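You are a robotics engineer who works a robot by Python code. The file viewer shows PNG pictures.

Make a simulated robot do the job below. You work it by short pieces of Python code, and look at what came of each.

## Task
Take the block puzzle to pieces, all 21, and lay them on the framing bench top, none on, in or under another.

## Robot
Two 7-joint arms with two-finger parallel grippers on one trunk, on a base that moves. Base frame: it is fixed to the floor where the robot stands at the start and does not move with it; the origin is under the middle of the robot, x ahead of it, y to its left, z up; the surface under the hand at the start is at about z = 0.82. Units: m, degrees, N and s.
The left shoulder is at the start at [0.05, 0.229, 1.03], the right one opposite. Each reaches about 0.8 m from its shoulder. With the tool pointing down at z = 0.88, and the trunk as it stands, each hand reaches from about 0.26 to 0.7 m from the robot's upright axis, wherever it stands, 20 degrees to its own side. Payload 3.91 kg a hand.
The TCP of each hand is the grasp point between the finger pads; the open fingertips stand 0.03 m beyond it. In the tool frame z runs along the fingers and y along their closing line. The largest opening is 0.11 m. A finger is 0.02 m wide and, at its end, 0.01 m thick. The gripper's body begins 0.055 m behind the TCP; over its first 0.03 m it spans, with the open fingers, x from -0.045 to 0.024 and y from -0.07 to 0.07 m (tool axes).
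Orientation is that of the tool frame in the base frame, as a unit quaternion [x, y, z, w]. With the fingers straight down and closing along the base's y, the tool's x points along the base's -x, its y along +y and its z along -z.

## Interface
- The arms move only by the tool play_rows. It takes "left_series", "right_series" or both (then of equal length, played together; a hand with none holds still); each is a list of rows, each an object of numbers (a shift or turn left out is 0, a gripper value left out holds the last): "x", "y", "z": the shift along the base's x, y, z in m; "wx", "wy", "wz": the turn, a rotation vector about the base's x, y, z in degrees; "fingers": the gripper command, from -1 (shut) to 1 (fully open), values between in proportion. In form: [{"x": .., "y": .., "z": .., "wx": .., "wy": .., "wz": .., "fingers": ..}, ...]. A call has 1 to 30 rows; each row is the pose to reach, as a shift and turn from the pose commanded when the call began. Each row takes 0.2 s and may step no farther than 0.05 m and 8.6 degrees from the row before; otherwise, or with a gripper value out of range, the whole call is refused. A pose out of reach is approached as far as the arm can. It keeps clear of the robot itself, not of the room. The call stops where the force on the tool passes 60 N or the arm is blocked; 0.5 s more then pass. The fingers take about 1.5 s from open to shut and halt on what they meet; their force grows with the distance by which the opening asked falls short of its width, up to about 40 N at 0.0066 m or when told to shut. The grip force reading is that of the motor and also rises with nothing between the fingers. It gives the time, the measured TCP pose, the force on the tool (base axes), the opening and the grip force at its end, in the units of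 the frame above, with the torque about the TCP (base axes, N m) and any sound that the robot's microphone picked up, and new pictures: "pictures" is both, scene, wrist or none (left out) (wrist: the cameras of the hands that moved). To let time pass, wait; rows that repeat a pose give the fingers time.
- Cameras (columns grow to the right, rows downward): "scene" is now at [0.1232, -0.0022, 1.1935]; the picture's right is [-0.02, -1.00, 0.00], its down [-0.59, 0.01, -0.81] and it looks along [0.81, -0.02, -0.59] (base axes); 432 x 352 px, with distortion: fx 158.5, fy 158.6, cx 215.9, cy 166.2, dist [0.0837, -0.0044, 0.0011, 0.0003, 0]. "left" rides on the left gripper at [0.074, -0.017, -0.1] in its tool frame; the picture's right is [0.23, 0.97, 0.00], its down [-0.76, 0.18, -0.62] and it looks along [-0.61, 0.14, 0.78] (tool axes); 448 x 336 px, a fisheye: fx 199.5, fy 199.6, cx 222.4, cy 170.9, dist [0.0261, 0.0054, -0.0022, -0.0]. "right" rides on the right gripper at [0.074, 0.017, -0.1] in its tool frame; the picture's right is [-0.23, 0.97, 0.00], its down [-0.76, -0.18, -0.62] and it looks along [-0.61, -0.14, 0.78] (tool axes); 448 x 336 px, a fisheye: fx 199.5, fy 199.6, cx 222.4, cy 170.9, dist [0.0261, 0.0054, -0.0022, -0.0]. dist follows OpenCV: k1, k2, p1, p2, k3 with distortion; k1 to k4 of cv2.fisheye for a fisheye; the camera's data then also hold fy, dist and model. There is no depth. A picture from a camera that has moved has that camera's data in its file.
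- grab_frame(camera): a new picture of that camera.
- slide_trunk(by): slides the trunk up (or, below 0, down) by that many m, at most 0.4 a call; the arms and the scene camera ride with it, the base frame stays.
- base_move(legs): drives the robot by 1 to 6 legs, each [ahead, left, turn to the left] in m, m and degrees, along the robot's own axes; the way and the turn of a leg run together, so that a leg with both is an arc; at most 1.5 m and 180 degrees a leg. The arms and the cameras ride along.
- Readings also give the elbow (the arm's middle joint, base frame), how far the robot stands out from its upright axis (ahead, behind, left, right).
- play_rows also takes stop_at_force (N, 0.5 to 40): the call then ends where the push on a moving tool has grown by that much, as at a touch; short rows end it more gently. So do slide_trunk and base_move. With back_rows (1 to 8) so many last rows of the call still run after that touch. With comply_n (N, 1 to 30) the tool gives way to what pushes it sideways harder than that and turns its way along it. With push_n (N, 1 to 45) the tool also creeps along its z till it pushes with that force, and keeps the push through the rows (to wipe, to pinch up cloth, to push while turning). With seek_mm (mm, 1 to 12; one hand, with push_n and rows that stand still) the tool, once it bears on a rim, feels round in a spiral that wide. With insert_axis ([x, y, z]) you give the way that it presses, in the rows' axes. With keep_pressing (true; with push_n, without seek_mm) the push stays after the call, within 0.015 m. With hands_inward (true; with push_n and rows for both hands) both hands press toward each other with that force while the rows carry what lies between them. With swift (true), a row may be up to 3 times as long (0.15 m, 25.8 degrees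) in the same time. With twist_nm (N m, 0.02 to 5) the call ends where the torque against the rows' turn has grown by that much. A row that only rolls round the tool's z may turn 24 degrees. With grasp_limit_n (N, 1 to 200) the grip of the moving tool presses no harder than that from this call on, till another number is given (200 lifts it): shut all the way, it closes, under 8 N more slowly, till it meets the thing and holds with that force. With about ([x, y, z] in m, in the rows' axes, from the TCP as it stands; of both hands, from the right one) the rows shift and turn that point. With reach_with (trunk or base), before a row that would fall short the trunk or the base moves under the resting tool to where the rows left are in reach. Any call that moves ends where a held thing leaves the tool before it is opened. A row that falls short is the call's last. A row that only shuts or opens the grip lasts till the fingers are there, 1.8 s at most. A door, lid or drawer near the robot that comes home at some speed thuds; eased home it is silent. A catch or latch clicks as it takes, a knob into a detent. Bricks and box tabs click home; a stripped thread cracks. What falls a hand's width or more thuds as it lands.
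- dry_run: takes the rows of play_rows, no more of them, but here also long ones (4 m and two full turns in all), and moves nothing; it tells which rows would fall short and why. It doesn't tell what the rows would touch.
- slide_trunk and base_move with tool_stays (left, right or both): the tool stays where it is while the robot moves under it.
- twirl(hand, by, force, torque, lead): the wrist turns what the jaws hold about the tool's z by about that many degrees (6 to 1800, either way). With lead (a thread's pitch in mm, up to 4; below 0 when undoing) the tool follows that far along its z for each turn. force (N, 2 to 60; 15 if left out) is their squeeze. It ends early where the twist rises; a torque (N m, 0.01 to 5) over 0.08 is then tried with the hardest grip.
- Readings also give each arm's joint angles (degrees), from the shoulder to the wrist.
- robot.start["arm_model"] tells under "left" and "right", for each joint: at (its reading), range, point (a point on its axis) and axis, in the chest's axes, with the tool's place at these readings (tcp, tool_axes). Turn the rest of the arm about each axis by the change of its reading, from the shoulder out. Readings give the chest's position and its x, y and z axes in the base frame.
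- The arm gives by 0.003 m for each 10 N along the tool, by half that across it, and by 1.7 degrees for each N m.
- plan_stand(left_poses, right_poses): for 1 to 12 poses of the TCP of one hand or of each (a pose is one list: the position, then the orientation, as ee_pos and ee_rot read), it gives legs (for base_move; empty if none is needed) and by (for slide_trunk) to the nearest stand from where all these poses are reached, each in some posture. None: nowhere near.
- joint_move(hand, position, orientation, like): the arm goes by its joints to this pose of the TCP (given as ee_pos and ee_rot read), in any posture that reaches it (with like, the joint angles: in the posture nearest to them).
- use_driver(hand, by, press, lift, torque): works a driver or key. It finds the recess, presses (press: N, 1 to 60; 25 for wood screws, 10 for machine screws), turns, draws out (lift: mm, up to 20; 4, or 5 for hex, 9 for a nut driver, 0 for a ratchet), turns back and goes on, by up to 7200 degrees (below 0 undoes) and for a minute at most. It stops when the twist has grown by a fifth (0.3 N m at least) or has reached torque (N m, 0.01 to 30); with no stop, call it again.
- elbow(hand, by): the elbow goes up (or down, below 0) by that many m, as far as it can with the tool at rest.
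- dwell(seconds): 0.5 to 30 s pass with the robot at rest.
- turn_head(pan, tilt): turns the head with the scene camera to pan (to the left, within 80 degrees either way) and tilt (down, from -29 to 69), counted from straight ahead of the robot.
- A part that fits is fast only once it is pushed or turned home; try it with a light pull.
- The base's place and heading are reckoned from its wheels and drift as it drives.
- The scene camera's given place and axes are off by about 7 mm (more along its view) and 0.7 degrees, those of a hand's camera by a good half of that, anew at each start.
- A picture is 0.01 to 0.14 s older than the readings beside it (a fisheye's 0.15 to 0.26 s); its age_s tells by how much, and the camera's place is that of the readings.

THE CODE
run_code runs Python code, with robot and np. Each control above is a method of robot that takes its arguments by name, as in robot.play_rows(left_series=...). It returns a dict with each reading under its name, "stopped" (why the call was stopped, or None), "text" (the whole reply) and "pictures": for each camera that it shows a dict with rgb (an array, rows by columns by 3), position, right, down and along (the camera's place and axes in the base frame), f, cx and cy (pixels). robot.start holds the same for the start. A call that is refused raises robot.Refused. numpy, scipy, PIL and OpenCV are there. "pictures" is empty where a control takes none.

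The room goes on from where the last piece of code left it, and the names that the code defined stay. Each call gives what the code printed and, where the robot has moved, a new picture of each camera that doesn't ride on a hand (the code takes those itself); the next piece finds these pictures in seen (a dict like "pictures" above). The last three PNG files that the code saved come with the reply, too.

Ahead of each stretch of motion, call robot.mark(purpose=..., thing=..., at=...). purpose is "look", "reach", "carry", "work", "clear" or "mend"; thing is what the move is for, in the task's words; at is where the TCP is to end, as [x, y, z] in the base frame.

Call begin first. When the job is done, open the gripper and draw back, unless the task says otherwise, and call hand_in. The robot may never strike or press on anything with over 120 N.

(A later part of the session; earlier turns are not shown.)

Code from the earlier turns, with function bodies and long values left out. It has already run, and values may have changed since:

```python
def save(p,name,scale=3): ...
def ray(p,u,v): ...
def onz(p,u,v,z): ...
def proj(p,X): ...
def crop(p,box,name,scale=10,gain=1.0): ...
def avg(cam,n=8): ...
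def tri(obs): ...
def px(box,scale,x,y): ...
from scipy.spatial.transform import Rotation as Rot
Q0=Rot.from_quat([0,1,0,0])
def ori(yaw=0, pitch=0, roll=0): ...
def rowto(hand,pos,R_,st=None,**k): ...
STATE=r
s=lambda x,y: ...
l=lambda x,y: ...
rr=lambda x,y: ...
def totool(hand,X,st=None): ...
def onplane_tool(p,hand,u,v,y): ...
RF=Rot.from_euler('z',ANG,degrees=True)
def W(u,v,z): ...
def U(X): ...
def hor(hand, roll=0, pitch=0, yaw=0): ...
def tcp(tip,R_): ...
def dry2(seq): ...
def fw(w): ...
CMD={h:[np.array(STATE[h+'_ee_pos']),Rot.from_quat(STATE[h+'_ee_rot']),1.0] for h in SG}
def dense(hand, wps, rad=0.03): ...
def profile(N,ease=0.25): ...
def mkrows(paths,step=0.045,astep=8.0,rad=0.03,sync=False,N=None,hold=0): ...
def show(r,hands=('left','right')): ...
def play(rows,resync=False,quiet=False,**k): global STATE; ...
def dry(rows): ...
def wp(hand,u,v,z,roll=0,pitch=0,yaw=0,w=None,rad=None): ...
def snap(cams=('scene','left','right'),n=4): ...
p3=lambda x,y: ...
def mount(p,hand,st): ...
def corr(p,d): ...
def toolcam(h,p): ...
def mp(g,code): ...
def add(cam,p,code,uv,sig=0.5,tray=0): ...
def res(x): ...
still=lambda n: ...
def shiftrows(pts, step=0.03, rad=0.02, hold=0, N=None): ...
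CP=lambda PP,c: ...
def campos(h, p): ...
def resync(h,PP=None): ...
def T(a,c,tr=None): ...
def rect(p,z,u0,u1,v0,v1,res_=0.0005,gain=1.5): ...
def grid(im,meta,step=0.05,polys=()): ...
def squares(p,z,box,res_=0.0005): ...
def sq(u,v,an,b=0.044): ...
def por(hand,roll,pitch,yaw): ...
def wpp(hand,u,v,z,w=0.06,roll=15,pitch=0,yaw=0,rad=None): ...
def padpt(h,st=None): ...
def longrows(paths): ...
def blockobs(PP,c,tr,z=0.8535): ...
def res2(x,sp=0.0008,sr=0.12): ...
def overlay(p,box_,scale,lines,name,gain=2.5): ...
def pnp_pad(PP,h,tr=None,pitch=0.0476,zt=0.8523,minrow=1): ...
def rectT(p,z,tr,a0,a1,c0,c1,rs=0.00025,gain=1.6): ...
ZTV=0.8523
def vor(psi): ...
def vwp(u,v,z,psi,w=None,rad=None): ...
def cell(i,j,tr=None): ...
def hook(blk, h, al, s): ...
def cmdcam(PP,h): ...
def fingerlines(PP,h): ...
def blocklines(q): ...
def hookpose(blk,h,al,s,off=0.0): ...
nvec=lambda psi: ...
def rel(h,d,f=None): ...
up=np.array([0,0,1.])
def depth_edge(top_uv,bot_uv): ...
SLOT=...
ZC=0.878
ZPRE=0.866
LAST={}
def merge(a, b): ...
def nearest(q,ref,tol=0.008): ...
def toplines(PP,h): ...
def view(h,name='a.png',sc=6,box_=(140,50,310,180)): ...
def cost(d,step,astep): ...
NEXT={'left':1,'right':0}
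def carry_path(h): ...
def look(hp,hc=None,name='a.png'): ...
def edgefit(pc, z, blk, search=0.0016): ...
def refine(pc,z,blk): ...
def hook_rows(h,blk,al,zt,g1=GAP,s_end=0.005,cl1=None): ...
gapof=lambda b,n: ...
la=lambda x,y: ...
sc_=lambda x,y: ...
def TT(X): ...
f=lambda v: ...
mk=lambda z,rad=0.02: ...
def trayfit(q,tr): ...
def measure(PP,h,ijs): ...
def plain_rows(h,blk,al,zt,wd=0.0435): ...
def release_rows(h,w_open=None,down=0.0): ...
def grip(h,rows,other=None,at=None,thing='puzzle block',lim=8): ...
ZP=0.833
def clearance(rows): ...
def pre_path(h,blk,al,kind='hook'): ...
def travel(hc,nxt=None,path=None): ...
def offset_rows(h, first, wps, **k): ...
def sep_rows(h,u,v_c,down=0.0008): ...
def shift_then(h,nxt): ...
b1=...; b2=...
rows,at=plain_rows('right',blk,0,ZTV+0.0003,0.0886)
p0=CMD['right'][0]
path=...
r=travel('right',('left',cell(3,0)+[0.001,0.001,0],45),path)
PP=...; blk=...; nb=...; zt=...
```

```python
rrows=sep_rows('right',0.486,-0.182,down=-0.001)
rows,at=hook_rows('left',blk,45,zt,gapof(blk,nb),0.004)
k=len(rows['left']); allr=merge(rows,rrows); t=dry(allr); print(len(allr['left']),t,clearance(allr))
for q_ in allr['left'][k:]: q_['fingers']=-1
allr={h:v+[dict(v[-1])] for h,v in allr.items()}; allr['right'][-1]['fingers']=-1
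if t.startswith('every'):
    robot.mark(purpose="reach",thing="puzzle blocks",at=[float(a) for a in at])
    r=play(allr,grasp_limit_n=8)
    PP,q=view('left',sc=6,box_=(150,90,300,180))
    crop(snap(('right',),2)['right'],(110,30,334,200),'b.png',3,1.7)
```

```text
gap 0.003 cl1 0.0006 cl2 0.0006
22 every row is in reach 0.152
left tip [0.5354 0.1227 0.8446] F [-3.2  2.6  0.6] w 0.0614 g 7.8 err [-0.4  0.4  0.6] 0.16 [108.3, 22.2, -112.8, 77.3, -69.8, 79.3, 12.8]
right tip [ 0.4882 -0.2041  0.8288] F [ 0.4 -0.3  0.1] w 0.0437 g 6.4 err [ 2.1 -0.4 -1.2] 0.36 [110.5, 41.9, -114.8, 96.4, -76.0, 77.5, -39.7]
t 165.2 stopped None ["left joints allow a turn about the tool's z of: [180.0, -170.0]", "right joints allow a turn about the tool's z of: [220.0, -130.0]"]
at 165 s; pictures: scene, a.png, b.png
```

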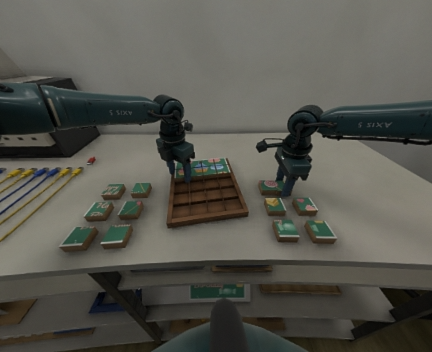

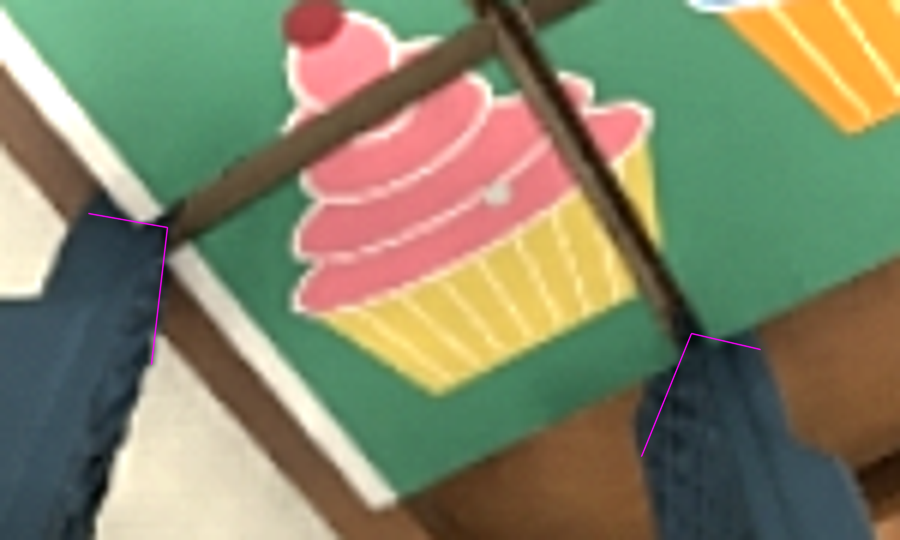

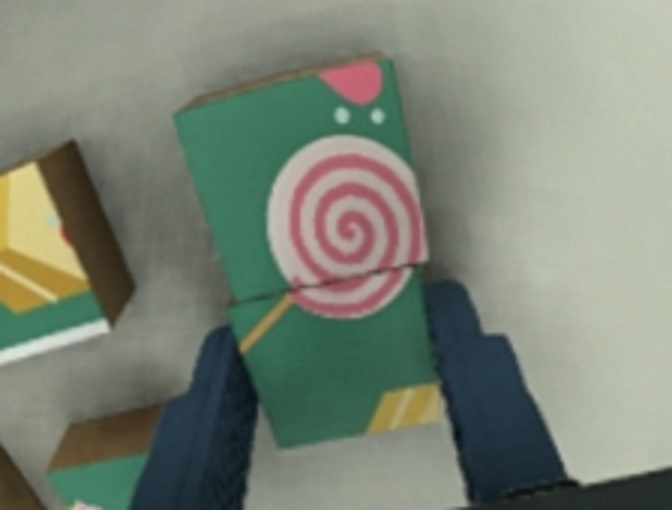

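```python
rrows=shift_then('right',('right',cell(3,3)-[0.002,0,0],45))
path=carry_path('left'); lrows=mkrows({'left':path},step=None)
for q_ in lrows['left']: q_.pop('fingers')
allr=merge(rrows,lrows); t=dry(allr); print(len(allr['left']),t,clearance(allr))
if t.startswith('every'):
    robot.mark(purpose="carry",thing="puzzle blocks",at=[float(a) for a in path[-1][0]])
    r=play(allr)
    PP,q=look('right','left')
    (blk,nb,nb2),zt,tr=measure(PP,'right',[(3,3),(3,2),(4,3)])
```

```text
21 every row is in reach 0.16
right tip [ 0.5526 -0.0319  0.863 ] F [-0.   0.7  0. ] w 0.0636 g 0.1 err [ 2.3 -0.5 -3. ] 0.23 [108.0, 8.1, -111.6, 63.2, -65.5, 81.9, -2.8]
left tip [0.5532 0.32   0.8335] F [-0.1 -0.  -0.2] w 0.0614 g 7.7 err [-1.3  0.6  0.7] 0.39 [107.1, 43.0, -114.4, 72.9, -74.3, 81.9, -19.1]
t 169.9 stopped None ["left joints allow a turn about the tool's z of: [150.0, -200.0]", "right joints allow a turn about the tool's z of: [190.0, -170.0]"]
[[ 0.6044 -0.0169  8.5308  0.0444  0.0446]
 [ 0.5968  0.0304  9.2933  0.0445  0.0444]
 [ 0.5565 -0.0235  8.9912  0.0446  0.0445]
 [ 0.5496  0.0233  8.8204  0.0449  0.0447]
 [ 0.5423  0.0698  8.6606  0.0449  0.0446]]
(3, 3) mask [ 0.5567 -0.0234  8.6993] [0.0438 0.0448] slack [-0.   0.5]
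(3, 2) mask [0.5498 0.0233 8.7125] [0.0439 0.044 ] slack [-0.  -0.1]
(4, 3) mask [ 0.6046 -0.017   8.575 ] [0.0437 0.0436] slack [ 0.5 -0.2]
size 0.044 dz 0.0005 tray [0.499 0.04  8.4  ] 5
at 170 s; pictures: scene, a.png
```

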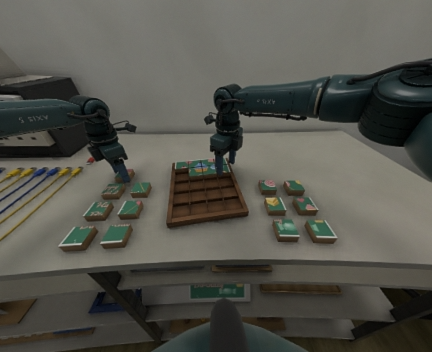

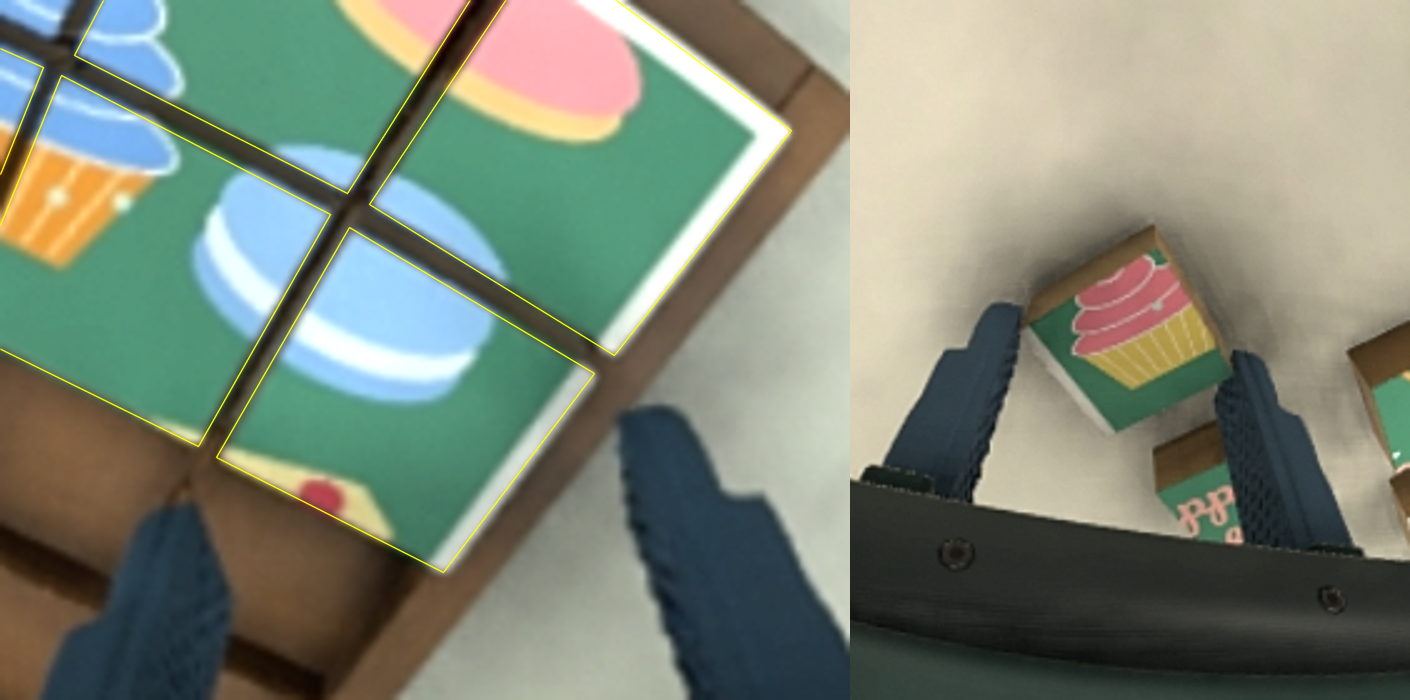

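```python
rows,at=hook_rows('right',blk,45,zt+0.0003,gapof(blk,nb),0.0042)
r=grip('right',rows,release_rows('left',0.069,0.0008),at)
PP,q=view('right',sc=6,box_=(150,90,300,180))
```

```text
gap 0.0034 cl1 0.0007 cl2 0.0007
right tip [ 0.5562 -0.0288  0.8436] F [ 0.4 -2.5  3.7] w 0.0614 g 7.7 err [ 2.4 -1.4 -1.7] 0.12 [105.9, 7.1, -112.2, 62.0, -66.5, 80.5, -3.3]
left tip [0.5533 0.319  0.8788] F [-0.6  0.4 -1.2] w 0.0696 g 0.1 err [-1.3 -0.4  0.8] 0.39 [111.9, 42.1, -114.5, 71.4, -71.8, 86.5, -19.9]
t 172.7 stopped None ["left joints allow a turn about the tool's z of: [150.0, -200.0]", "right joints allow a turn about the tool's z of: [190.0, -170.0]"]
expected width 0.0622
at 173 s; pictures: scene, a.png
```

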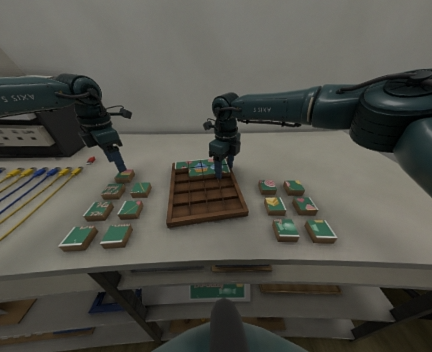

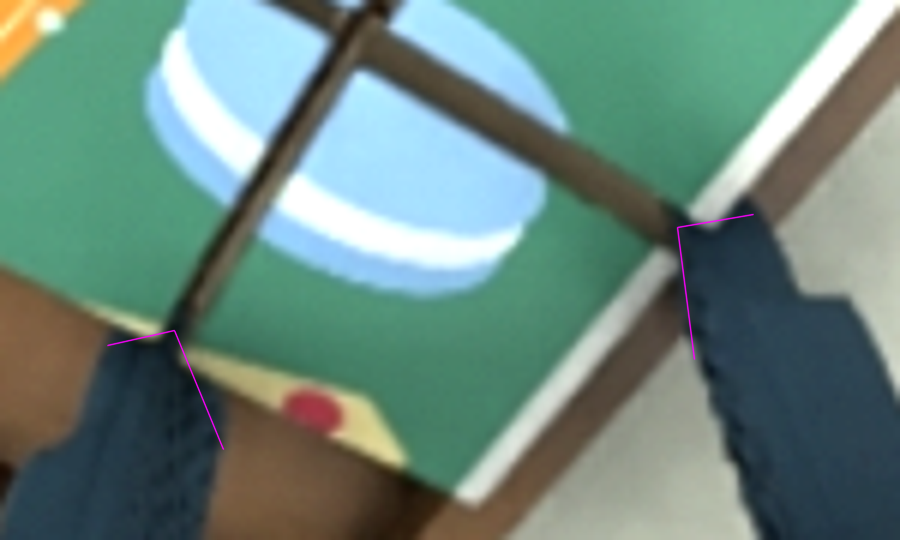

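```python
r=travel('right',('left',cell(4,0)+[0.001,0.001,0],90,'plain'))
if r:
    PP,q=look('left','right')
    (blk,),zt,tr=measure(PP,'left',[(4,0)])
```

```text
13 every row is in reach clearance 0.168
right tip [ 0.556  -0.2447  0.8306] F [-0.4 -0.4  1.5] w 0.0614 g 8.0 err [ 1.4 -0.4 -2.2] 0.12 [109.0, 36.7, -117.9, 76.2, -71.0, 78.3, -10.8]
left tip [0.5859 0.1268 0.8663] F [-0.6 -0.  -0.6] w 0.0581 g 0.1 err [-0.4 -0.6  0.3] 0.41 [104.1, 16.1, -106.9, 58.3, -71.7, 86.6, -42.0]
t 175.6 stopped None ["left joints allow a turn about the tool's z of: [130.0, -220.0]", "right joints allow a turn about the tool's z of: [190.0, -160.0]"]
[[0.5938 0.08   7.5946 0.0431 0.043 ]
 [0.5876 0.1259 7.5946 0.0428 0.0431]
 [0.5536 0.028  8.1301 0.0432 0.0433]
 [0.5475 0.0731 7.8533 0.0431 0.0435]]
(4, 0) mask [0.5874 0.1265 8.0766] [0.0432 0.0431] slack [ 0.4 -1.1]
size 0.0427 dz -0.0015 tray [0.5027 0.0426 8.4   ] 4
at 176 s; pictures: scene, a.png
```

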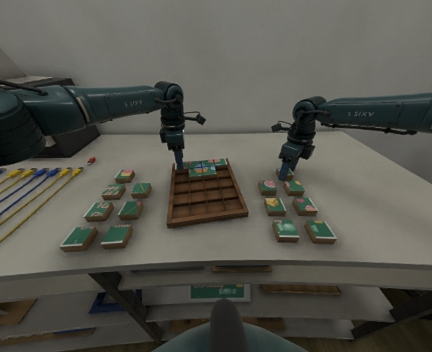

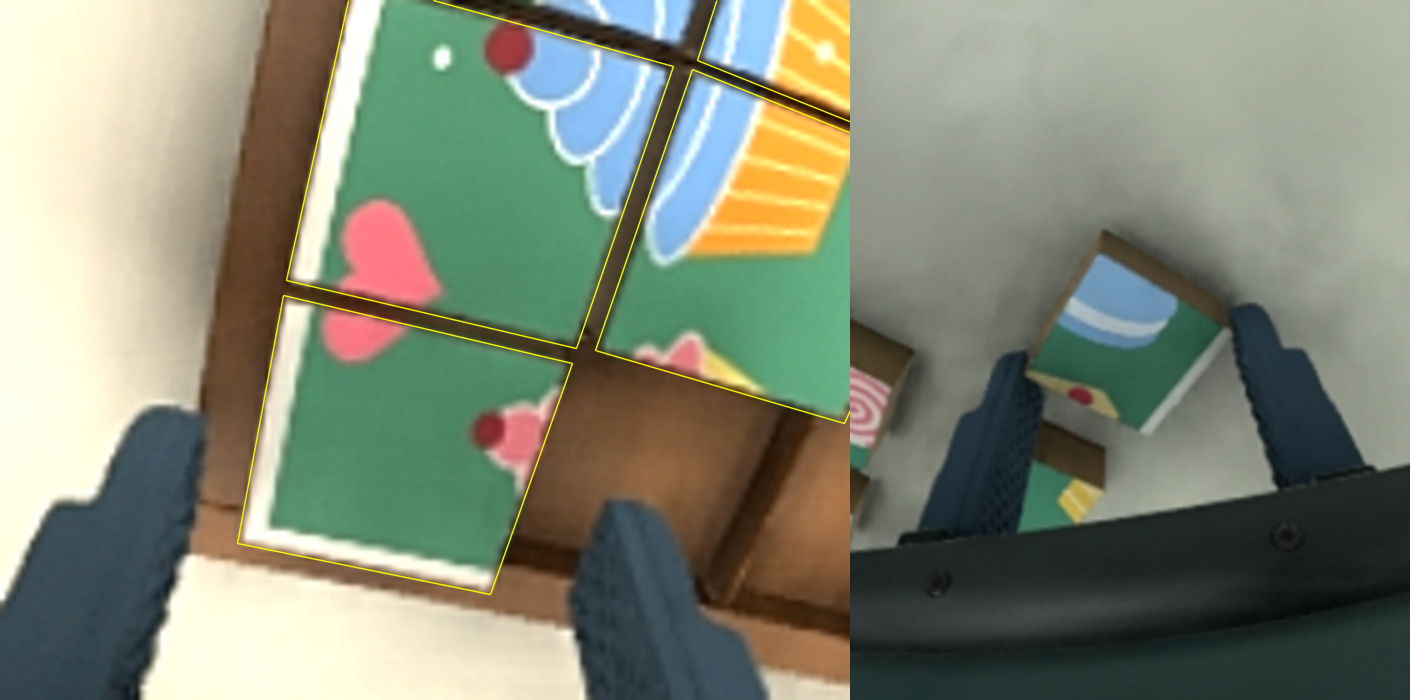

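```python
SLOT['left'][7:]=[(0.630,0.315),(0.559,0.235),(0.630,0.235)]
SLOT['right'][7:]=[(0.628,-0.24),(0.559,-0.16),(0.628,-0.16)]
print(NEXT)
rows,at=plain_rows('left',blk,90,zt+0.0005)
r=grip('left',rows,release_rows('right',0.069),at,lim=10)
if abs(STATE['left_width']-0.0435)<0.0015:
    r=travel('left',('right',cell(4,3)-[0.002,0.001,0],90,'plain'))
    if r:
        PP,q=look('right','left')
        (blk,),zt,tr=measure(PP,'right',[(4,3)])
```

```text
{'left': 7, 'right': 7}
left tip [0.5877 0.1259 0.8439] F [ 0.3 -0.2  0.5] w 0.0434 g 10.6 err [ 0.4 -0.6  0.4] 0.29 [102.1, 16.2, -107.4, 58.8, -72.7, 84.5, -42.2]
right tip [ 0.5563 -0.2454  0.8764] F [-0.6 -0.4 -0.2] w 0.0694 g 0.0 err [ 1.6 -1.1 -1.6] 0.12 [112.5, 36.5, -115.9, 74.8, -69.3, 83.5, -11.7]
t 179.2 stopped None ["left joints allow a turn about the tool's z of: [130.0, -220.0]", "right joints allow a turn about the tool's z of: [190.0, -160.0]"]
expected width 0.0435
13 every row is in reach clearance 0.138
left tip [0.6313 0.3149 0.8339] F [ 0.  -0.6  0. ] w 0.0434 g 10.7 err [ 1.3 -0.2  1.1] 0.24 [98.4, 25.8, -108.4, 38.8, -73.9, 86.8, -78.9]
right tip [ 0.6058 -0.0155  0.8636] F [ 1.3 -0.1 -0.8] w 0.0586 g 0.1 err [ 1.6  0.7 -2.4] 0.33 [100.7, -4.3, -107.0, 34.2, -69.4, 88.9, -61.2]
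t 182.4 stopped None ["left joints allow a turn about the tool's z of: [90.0, -250.0]", "right joints allow a turn about the tool's z of: [240.0, -110.0]"]
[[ 0.6073 -0.0183  7.9768  0.0444  0.0442]
 [ 0.6003  0.029   8.7462  0.0446  0.0452]
 [ 0.5527  0.022   8.427   0.0455  0.0456]
 [ 0.546   0.0688  8.3832  0.0452  0.0448]]
(4, 3) mask [ 0.6076 -0.0179  8.2152] [0.044  0.0439] slack [0.2 0.1]
size 0.0444 dz 0.0014 tray [0.5024 0.039  8.4   ] 4
at 182 s; pictures: scene, a.png
```

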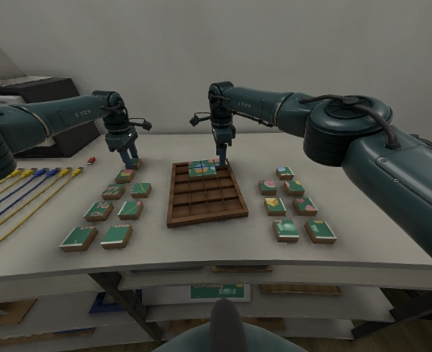

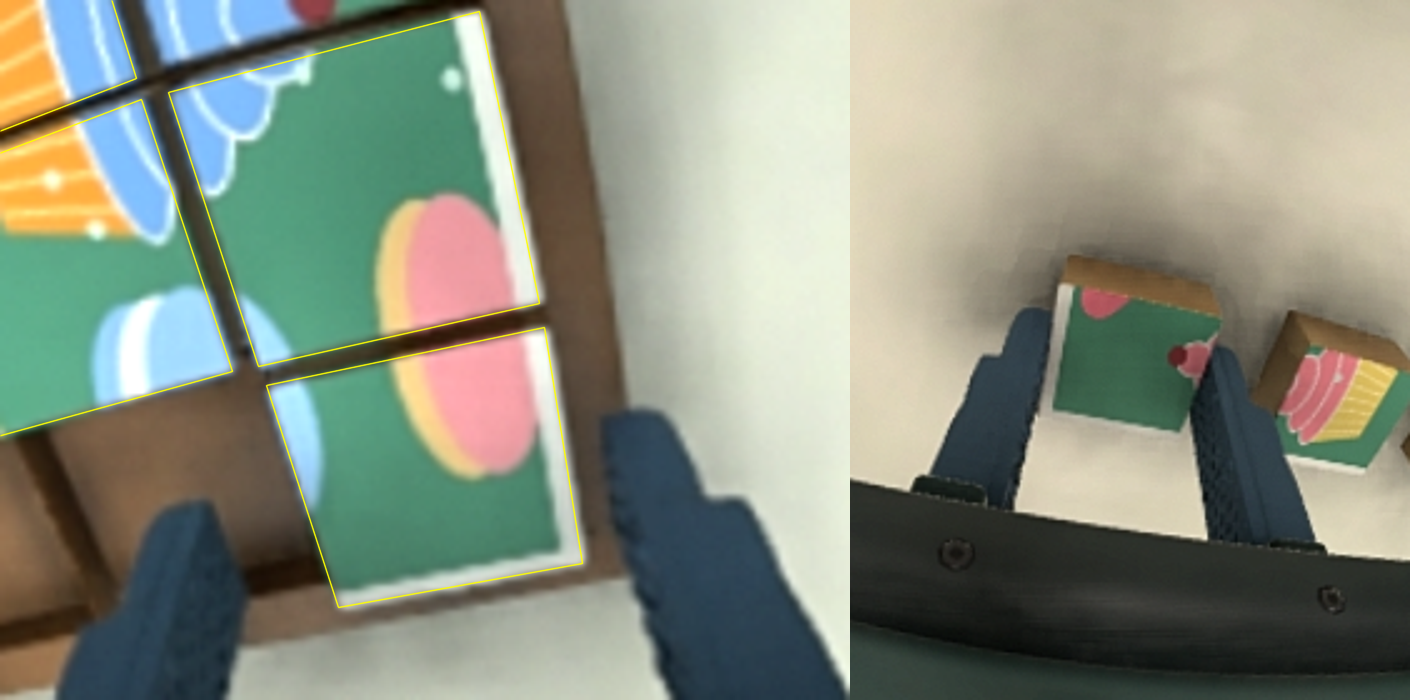

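```python
rows,at=plain_rows('right',blk,90,zt); t=dry(rows); print(t)
if t.startswith('every'):
  r=grip('right',rows,release_rows('left',0.054,0.0012),at,lim=10)
  if abs(STATE['right_width']-0.0435)<0.0015:
    r=travel('right',('left',cell(3,1)+[0.001,0.0,0],45))
    if r:
        PP,q=look('left','right')
        (blk,nb,nb2),zt,tr=measure(PP,'left',[(3,1),(3,2),(4,1)])
```

```text
every row is in reach
right tip [ 0.6085 -0.0176  0.8432] F [ 0.2 -0.6  2.5] w 0.0433 g 8.9 err [ 0.8  0.2 -2.7] 0.17 [98.7, -4.4, -107.5, 33.5, -70.2, 87.2, -61.7]
left tip [0.6304 0.3134 0.8799] F [-0.2  0.9  0.3] w 0.0542 g 0.0 err [ 0.4 -1.7  1.9] 0.24 [102.0, 24.5, -107.5, 36.0, -73.6, 91.6, -80.1]
t 186.1 stopped None ["left joints allow a turn about the tool's z of: [90.0, -260.0]", "right joints allow a turn about the tool's z of: [240.0, -110.0]"]
expected width 0.0435
13 every row is in reach clearance 0.1
right tip [ 0.6317 -0.2398  0.8307] F [-1.3 -0.3  3.1] w 0.0433 g 9.4 err [ 3.6 -0.1 -2.1] 0.3 [99.5, 22.5, -110.2, 44.5, -71.8, 84.8, -69.7]
left tip [0.5369 0.0793 0.8657] F [-0.1 -0.   0.1] w 0.0635 g 0.1 err [ 0.   0.5 -0.3] 0.24 [108.9, 16.0, -110.4, 72.7, -67.9, 81.6, 14.9]
t 189.1 stopped None ["left joints allow a turn about the tool's z of: [190.0, -170.0]", "right joints allow a turn about the tool's z of: [250.0, -100.0]"]
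[[0.6009 0.0327 8.3257 0.0437 0.044 ]
 [0.5947 0.0795 8.1301 0.0437 0.0442]
 [0.5545 0.0261 8.1301 0.0439 0.0434]
 [0.548  0.0721 8.8204 0.0433 0.0441]]
(3, 1) mask [0.5474 0.0722 8.1509] [0.0435 0.0451] slack [ 0.1 -0.6]
(3, 2) mask [0.5539 0.026  8.31  ] [0.0435 0.0438] slack [-0.2  0.5]
(4, 1) mask [0.5947 0.0798 8.257 ] [0.0435 0.0436] slack [ 0.1 -0.1]
size 0.0432 dz -0.0014 tray [0.5034 0.0422 8.4   ] 4
at 189 s; pictures: scene, a.png
```

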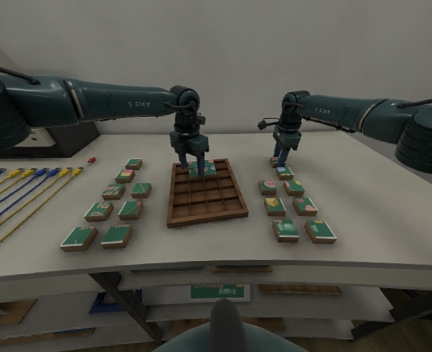

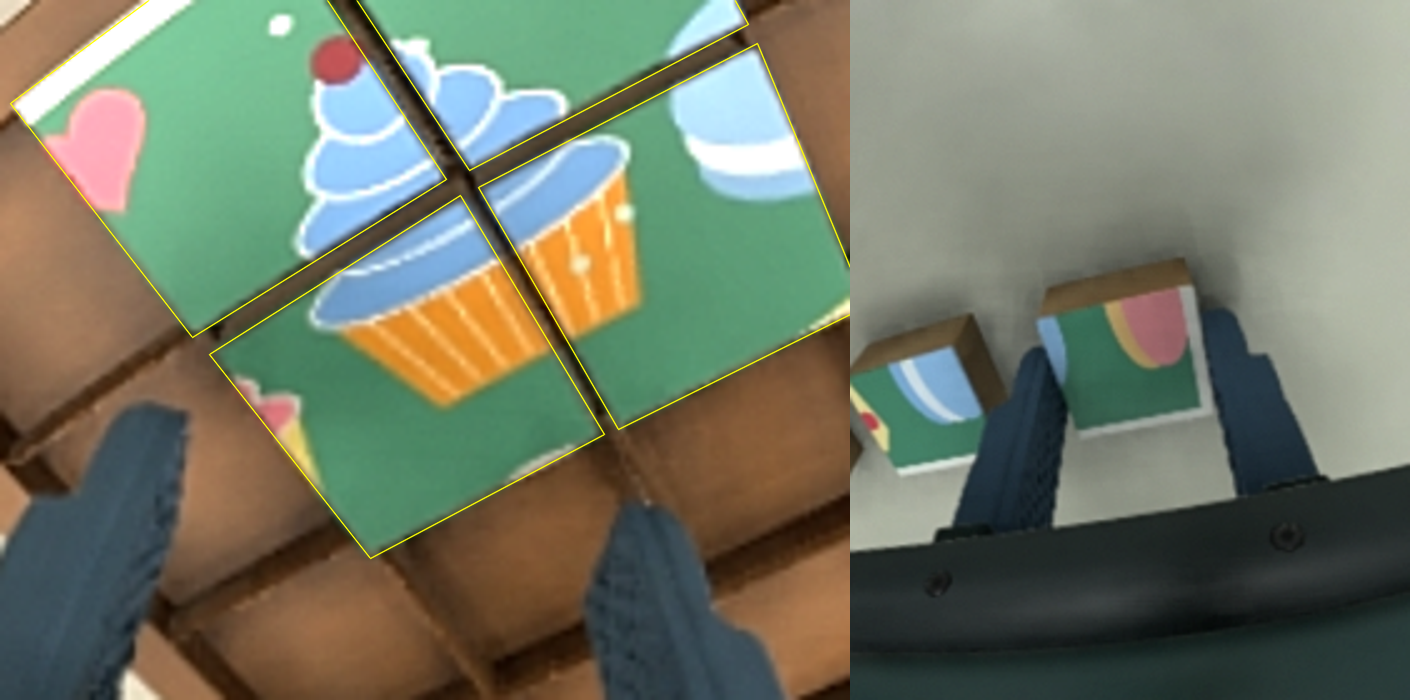

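```python
rows,at=hook_rows('left',blk,45,zt+0.0009,gapof(blk,nb),0.0038)
r=grip('left',rows,release_rows('right',0.054),at)
PP,q=view('left',sc=6,box_=(150,90,300,180))
```

```text
gap 0.0029 cl1 0.0006 cl2 0.0007
left tip [0.5416 0.0757 0.8442] F [-2.5  2.7  0.1] w 0.0615 g 7.8 err [-1.3  0.2  0.2] 0.26 [106.4, 14.7, -111.1, 70.9, -69.1, 80.1, 14.2]
right tip [ 0.6294 -0.2411  0.876 ] F [-0.4  0.9  0.3] w 0.0546 g 0.0 err [ 1.2 -1.3 -2. ] 0.41 [103.3, 22.0, -109.1, 43.2, -71.3, 89.4, -70.2]
t 191.9 stopped None ["left joints allow a turn about the tool's z of: [180.0, -170.0]", "right joints allow a turn about the tool's z of: [250.0, -100.0]"]
expected width 0.0622
at 192 s; pictures: scene, a.png
```

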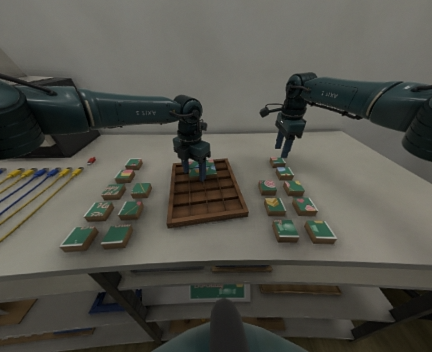

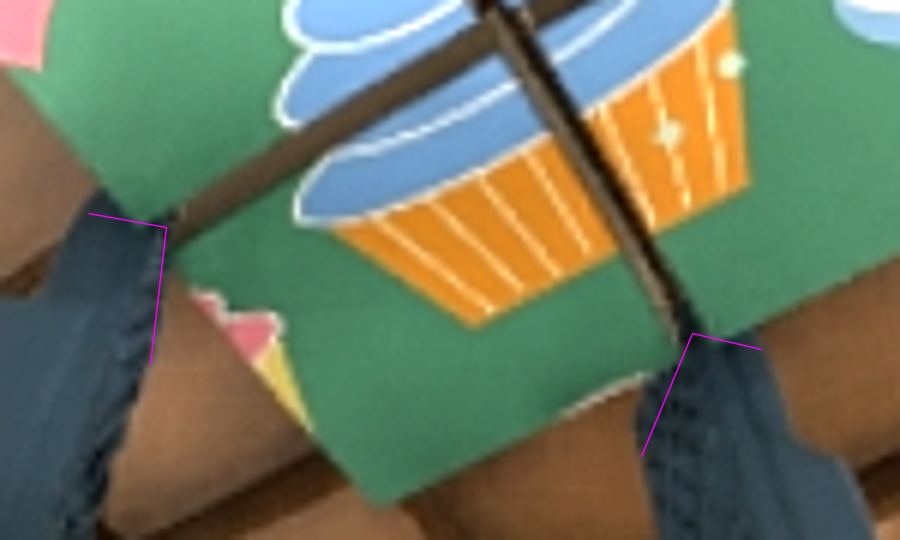

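```python
r=travel('left',('right',cell(3,2)-[0.001,0.0,0],0,'plain'))
if r:
    PP,q=look('right','left')
    (blk,),zt,tr=measure(PP,'right',[(3,2)])
```

```text
14 every row is in reach clearance 0.072
left tip [0.5545 0.2388 0.833 ] F [-0.1  0.1 -0.4] w 0.0615 g 7.4 err [-0.  -0.6  0.2] 0.47 [106.6, 34.9, -113.6, 75.2, -73.0, 80.4, -9.0]
right tip [0.553  0.0249 0.8646] F [-0.6 -0.  -0.1] w 0.0584 g 0.0 err [ 1.9 -0.  -1.4] 0.34 [107.9, -2.6, -114.2, 53.0, -60.8, 82.0, 42.0]
t 195.2 stopped None ["left joints allow a turn about the tool's z of: [160.0, -190.0]", "right joints allow a turn about the tool's z of: [140.0, -210.0]"]
[[0.5977 0.0315 9.3236 0.0438 0.0442]
 [0.5909 0.0779 8.5609 0.044  0.0442]]
(3, 2) edges [0.5512 0.0232 8.7183] [0.0437 0.0444] slack [ 0.6 -1. ]
size 0.0437 dz -0.0002 tray [0.4997 0.0408 8.4   ] 2
at 195 s; pictures: scene, a.png
```

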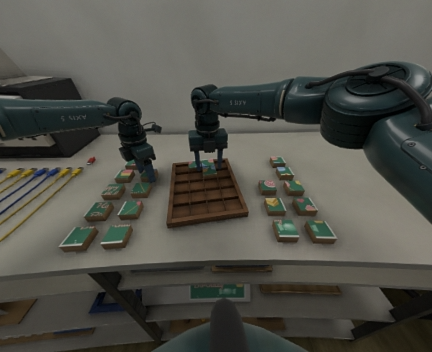

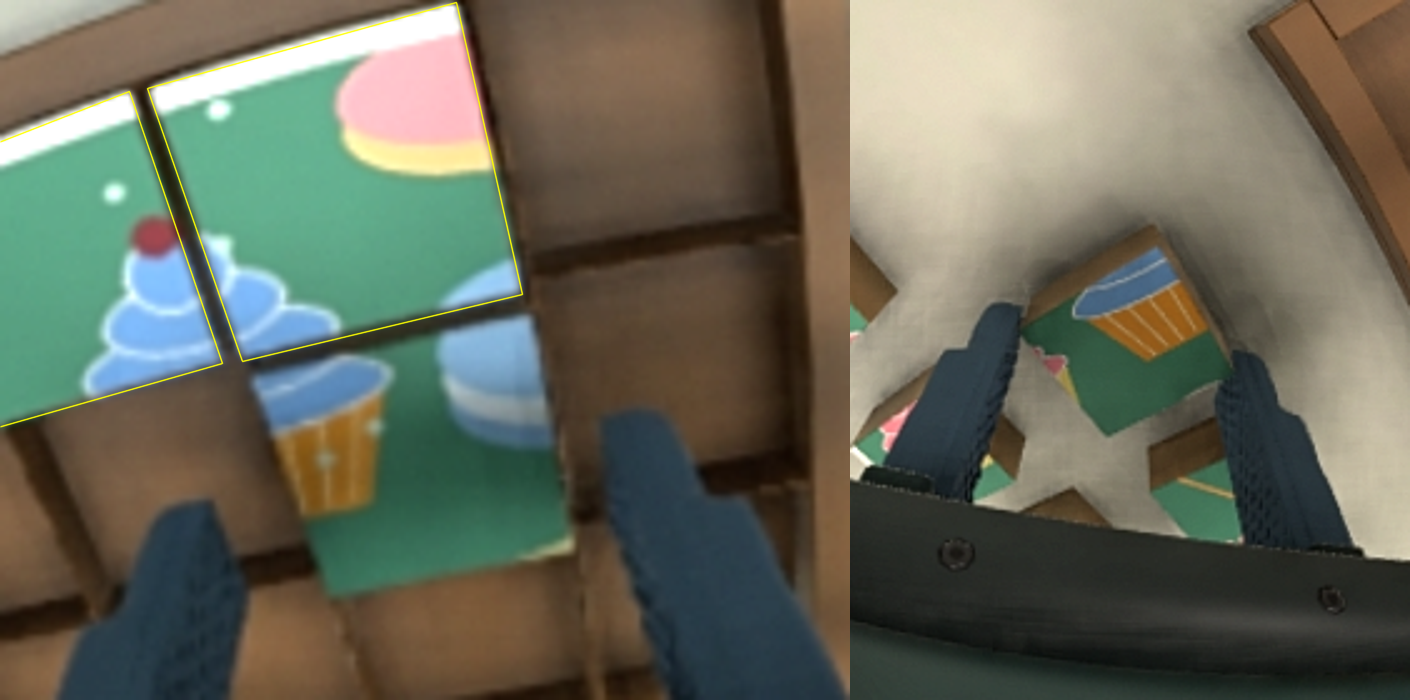

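```python
rows,at=plain_rows('right',blk,0,zt+0.0015)
r=grip('right',rows,release_rows('left',0.069,0.0006),at,lim=10)
if abs(STATE['right_width']-0.0435)<0.0015:
    r=travel('right',('left',cell(4,1)+[0.001,0.0,0],90,'plain'))
    if r:
        PP,q=look('left','right')
        (blk,),zt,tr=measure(PP,'left',[(4,1)])
```

```text
right tip [0.5535 0.023  0.8439] F [-0.2  0.7  0.1] w 0.0432 g 9.7 err [ 2.  -0.3 -1.9] 0.37 [106.1, -2.1, -114.9, 54.3, -61.9, 79.8, 42.0]
left tip [0.5542 0.2376 0.8782] F [-0.1  0.2 -0.6] w 0.0693 g 0.1 err [-0.4 -1.9  0.2] 0.21 [110.3, 34.8, -111.6, 74.0, -71.3, 85.7, -10.0]
t 198.7 stopped None ["left joints allow a turn about the tool's z of: [160.0, -190.0]", "right joints allow a turn about the tool's z of: [140.0, -210.0]"]
expected width 0.0435
12 every row is in reach clearance 0.043
right tip [ 0.5602 -0.1599  0.8316] F [-1.  -0.4  4.5] w 0.0432 g 10.4 err [ 1.1  0.1 -1.2] 0.33 [110.2, 24.5, -120.5, 73.1, -65.7, 75.7, 41.1]
left tip [0.5916 0.0782 0.8684] F [-0.2  0.2 -0.3] w 0.0578 g 0.1 err [-1.9 -0.8  2.4] 0.24 [103.2, 7.9, -106.0, 50.7, -70.9, 87.4, -41.4]
t 201.6 stopped None ["left joints allow a turn about the tool's z of: [130.0, -220.0]", "right joints allow a turn about the tool's z of: [140.0, -210.0]"]
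[[0.6021 0.0338 8.8068 0.044  0.0441]
 [0.5961 0.0803 8.5308 0.0443 0.0445]]
(4, 1) mask [0.596  0.0803 8.4033] [0.0436 0.0434] slack [ 0.3 -0.6]
size 0.0436 dz -0.0005 tray [0.5045 0.0432 8.4   ] 2
at 202 s; pictures: scene, a.png
```

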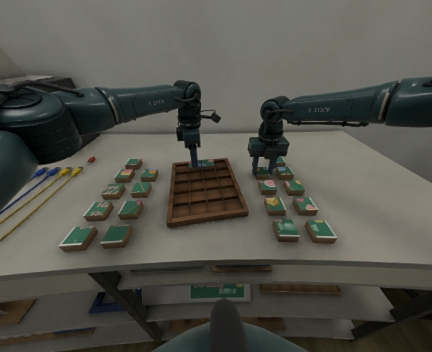

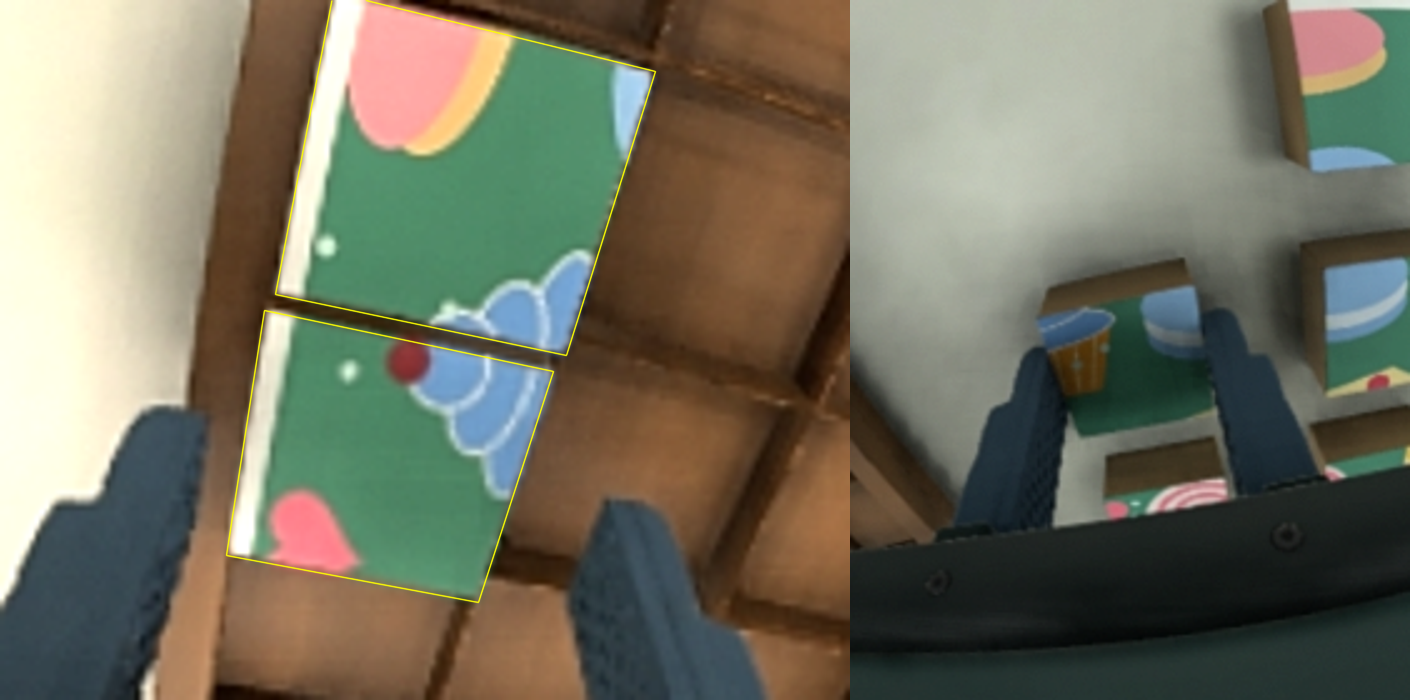

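```python
rows,at=plain_rows('left',blk,90,zt+0.0003)
r=grip('left',rows,release_rows('right',0.055),at,lim=10)
def pwp(u,v,z,psi,pit,w=None,rad=None):
    R_=RF*Rot.from_euler('z',psi,degrees=True)*Rot.from_euler('y',-pit,degrees=True)*Rot.from_euler('z',-180,degrees=True)*Q0
    o=(tcp(W(u,v,z),R_),R_,None if w is None else fw(w)); return o if rad is None else o+(rad,)
if abs(STATE['left_width']-0.0435)<0.0015:
    b=cell(4,2)
    paths={'left':carry_path('left'),'right':[pwp(b[0]-0.002,b[1],ZC+0.003,8.5,10,0.058,0.015),pwp(b[0]-0.001,b[1],ZPRE+0.002,8.5,10)]}
    rows=mkrows(paths,step=None); t=dry(rows); cl=clearance(rows); print(len(rows['left']),t,cl)
    for q_ in rows['left']: q_.pop('fingers')
    for q_ in rows['right']: q_['fingers']=fw(0.059)
    if t.startswith('every') and cl>0.015:
        robot.mark(purpose="carry",thing="puzzle block",at=[float(a) for a in paths['left'][-1][0]])
        r=play(rows)
        PP,q=look('right','left')
        print(refine(cmdcam(PP,'right'),ZTV,b-[0.001,0,0]))
```

```text
left tip [0.5944 0.0781 0.8465] F [-3.6  0.1 -0.1] w 0.0435 g 10.1 err [-1.6 -1.9  2.2] 0.35 [100.9, 7.6, -106.5, 49.7, -71.6, 85.9, -42.3]
right tip [ 0.5603 -0.1592  0.8757] F [ 0.5 -0.7 -0.5] w 0.0554 g 0.1 err [ 1.3  0.8 -2.3] 0.26 [113.6, 24.3, -118.5, 71.5, -63.8, 80.7, 40.1]
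t 205.6 stopped None ["left joints allow a turn about the tool's z of: [130.0, -220.0]", "right joints allow a turn about the tool's z of: [140.0, -210.0]"]
expected width 0.0435
12 every row is in reach 0.047
left tip [0.6295 0.2342 0.8326] F [-0.6 -0.1  0.6] w 0.0435 g 9.7 err [-0.6 -0.8 -0.2] 0.03 [98.2, 20.1, -106.0, 42.8, -75.2, 86.8, -69.3]
right tip [0.6019 0.0319 0.8656] F [ 0.2 -1.1 -0.2] w 0.0592 g 0.1 err [ 3.4 -0.  -2.4] 0.43 [106.4, -4.2, -113.7, 48.4, -68.0, 75.7, 40.9]
t 208.5 stopped None ["left joints allow a turn about the tool's z of: [100.0, -240.0]", "right joints allow a turn about the tool's z of: [140.0, -210.0]"]
[[0.5987 0.0312 9.4623 0.045  0.0453]]
[0.5986 0.031  9.1958 0.0442 0.0442]
at 208 s; pictures: scene, a.png
```

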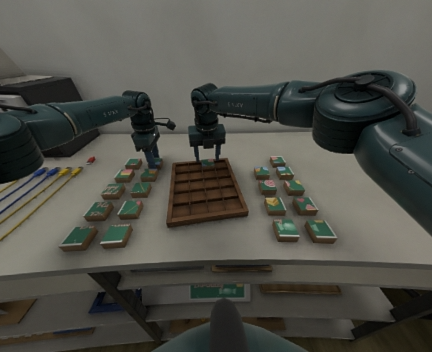

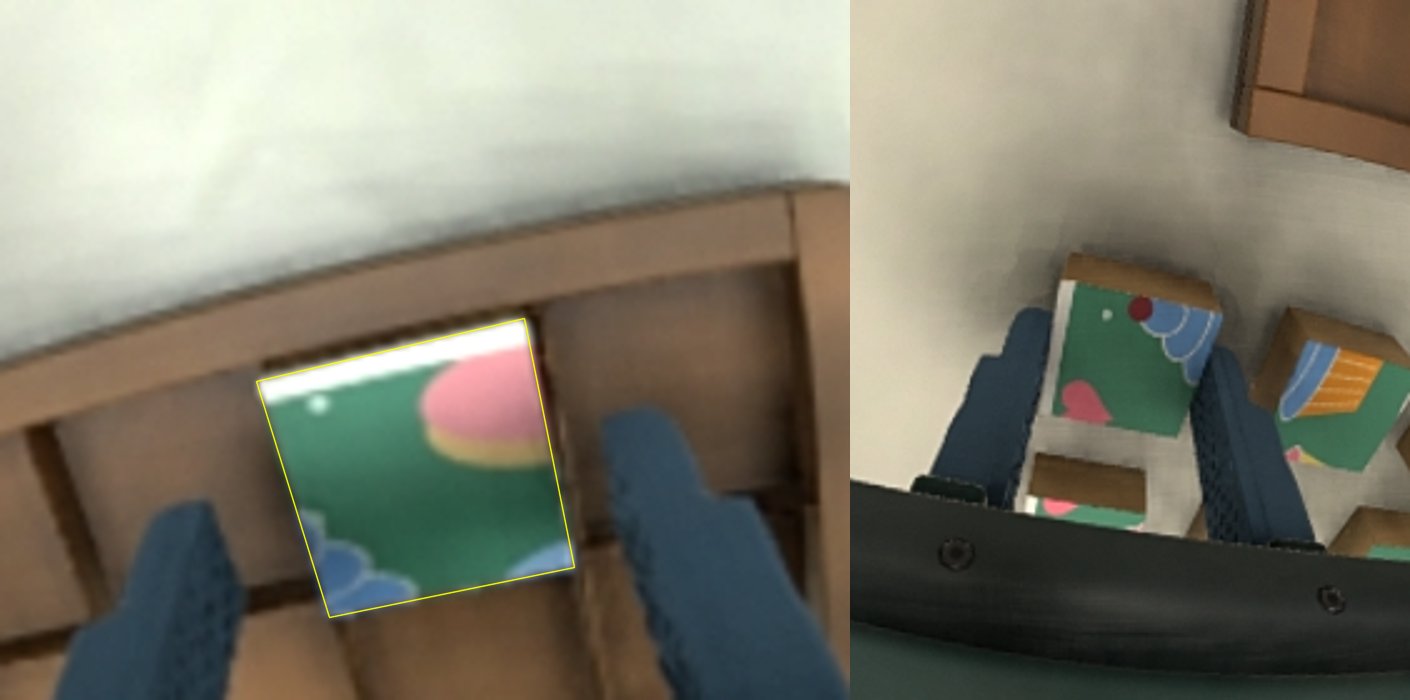

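```python
path={'right':[pwp(0.5988,0.031,0.858,9.0,10,None,0.003),pwp(0.5988,0.031,0.8478,9.0,10)]}
rows=mkrows(path,step=0.008)
for q_ in rows['right']: q_.pop('fingers')
LAST['right']=dict(wd=0.0435)
r=grip('right',rows,release_rows('left',0.054),path['right'][-1][0],'last puzzle block',lim=10)
if abs(STATE['right_width']-0.0435)<0.0015:
    F=np.array(STATE['right_wrist_force'])*[1,1,0]; p0=CMD['right'][0]+(F*0.0004 if np.linalg.norm(F)>1.5 else 0)
    paths={'right':[(p0+up*0.0015,CMD['right'][1],None,0.001),(p0+up*0.033,CMD['right'][1],None,0.012),pwp(0.629,-0.16,ZC+0.004,0,10,None,0.02),pwp(0.629,-0.16,0.8365,0,10)],
           'left':[vwp(0.60,0.245,0.93,-80,0.08,0.03),vwp(0.45,0.28,1.0,-55,0.11)]}
    rows=mkrows(paths,step=None); t=dry(rows); cl=clearance(rows); print(len(rows['left']),t,cl)
    for q_ in rows['right']: q_.pop('fingers')
    if t.startswith('every') and cl>0.015:
        robot.mark(purpose="carry",thing="last puzzle block",at=[float(a) for a in paths['right'][-1][0]])
        r=play(rows)
        PP,q=look(None,'right')
```

```text
right tip [0.6011 0.031  0.8452] F [0.2 0.3 2.4] w 0.0435 g 6.1 err [ 2.1 -0.1 -2.6] 0.43 [104.7, -3.9, -114.4, 49.3, -69.1, 73.5, 41.2]
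left tip [0.6295 0.2338 0.8785] F [-0.2  0.6 -0.1] w 0.0545 g 0.0 err [-0.7 -1.2  0.5] 0.16 [101.9, 19.0, -104.9, 40.2, -74.5, 91.6, -70.5]
t 211.8 stopped None ["left joints allow a turn about the tool's z of: [100.0, -250.0]", "right joints allow a turn about the tool's z of: [140.0, -210.0]"]
expected width 0.0435
12 every row is in reach 0.069
right tip [ 0.6313 -0.1599  0.8335] F [-1.  -0.7 -0.8] w 0.0434 g 6.6 err [ 2.2  0.1 -3. ] 0.44 [106.6, 19.9, -119.2, 61.1, -71.0, 70.2, 36.9]
left tip [0.4488 0.2789 1.0004] F [-0.2 -0.9 -0.1] w 0.1091 g 0.0 err [-1.4 -1.1  0.4] 0.35 [126.9, 50.6, -105.9, 93.5, -66.4, 101.7, -13.3]
t 214.6 stopped None ["left joints allow a turn about the tool's z of: [160.0, -190.0]", "right joints allow a turn about the tool's z of: [140.0, -210.0]"]
at 215 s; pictures: scene, a.png
```

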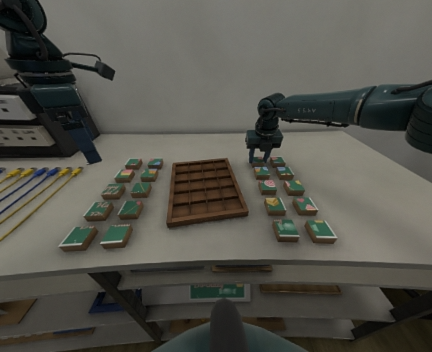

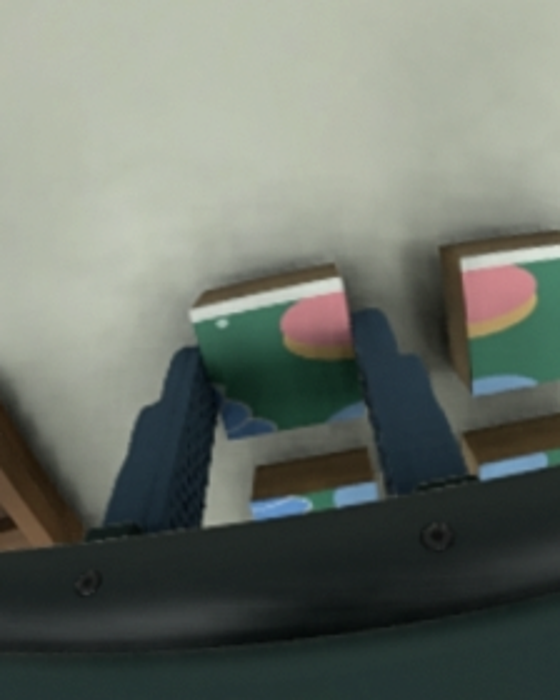

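```python
first=[rel('right',-up*0.001)]+[rel('right',-up*0.001,fw(0.055)) for _ in range(3)]
print(first)
rows={'right':offset_rows('right',first,[pwp(0.629,-0.16,0.89,0,10,0.055,0.02),pwp(0.45,-0.26,1.0,20,5,0.11)],step=None)}
for r in rows['right']: print({k:round(v,4) for k,v in r.items()})
print(dry(rows))
```

```text
[{'x': -0.0, 'y': -0.0, 'z': -0.001}, {'x': -0.0, 'y': -0.0, 'z': -0.001, 'fingers': 0.0}, {'x': -0.0, 'y': -0.0, 'z': -0.001, 'fingers': 0.0}, {'x': -0.0, 'y': -0.0, 'z': -0.001, 'fingers': 0.0}]
{'x': -0.0, 'y': -0.0, 'z': -0.001}
{'x': -0.0, 'y': -0.0, 'z': -0.001, 'fingers': 0.0}
{'x': -0.0, 'y': -0.0, 'z': -0.001, 'fingers': 0.0}
{'x': -0.0, 'y': -0.0, 'z': -0.001, 'fingers': 0.0}
{'x': np.float64(0.0), 'y': np.float64(0.0), 'z': np.float64(0.0013), 'wx': 0.0, 'wy': 0.0, 'wz': 0.0, 'fingers': 0.0}
{'x': np.float64(0.0), 'y': np.float64(0.0), 'z': np.float64(0.0065), 'wx': 0.0, 'wy': 0.0, 'wz': 0.0, 'fingers': 0.0}
{'x': np.float64(0.0), 'y': np.float64(0.0), 'z': np.float64(0.0161), 'wx': 0.0, 'wy': -0.0, 'wz': 0.0, 'fingers': 0.0}
{'x': np.float64(0.0), 'y': np.float64(-0.0), 'z': np.float64(0.032), 'wx': 0.0, 'wy': -0.0, 'wz': 0.0, 'fingers': 0.0}
{'x': np.float64(-0.0183), 'y': np.float64(-0.0089), 'z': np.float64(0.0646), 'wx': -0.0552, 'wy': 0.5004, 'wz': 2.0022, 'fingers': 0.1002}
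{'x': np.float64(-0.0523), 'y': np.float64(-0.0256), 'z': np.float64(0.0851), 'wx': -0.158, 'wy': 1.4312, 'wz': 5.7267, 'fingers': 0.2865}
{'x': np.float64(-0.0862), 'y': np.float64(-0.0422), 'z': np.float64(0.1057), 'wx': -0.2608, 'wy': 2.362, 'wz': 9.4511, 'fingers': 0.4729}
{'x': np.float64(-0.1202), 'y': np.float64(-0.0589), 'z': np.float64(0.1262), 'wx': -0.3635, 'wy': 3.2928, 'wz': 13.1756, 'fingers': 0.6592}
{'x': np.float64(-0.1512), 'y': np.float64(-0.0741), 'z': np.float64(0.145), 'wx': -0.4573, 'wy': 4.1421, 'wz': 16.5739, 'fingers': 0.8292}
{'x': np.float64(-0.1721), 'y': np.float64(-0.0843), 'z': np.float64(0.1576), 'wx': -0.5203, 'wy': 4.7124, 'wz': 18.8562, 'fingers': 0.9434}
{'x': np.float64(-0.1824), 'y': np.float64(-0.0893), 'z': np.float64(0.1638), 'wx': -0.5515, 'wy': 4.9951, 'wz': 19.9873, 'fingers': 1.0}
every row is in reach
at 215 s; pictures: scene
```

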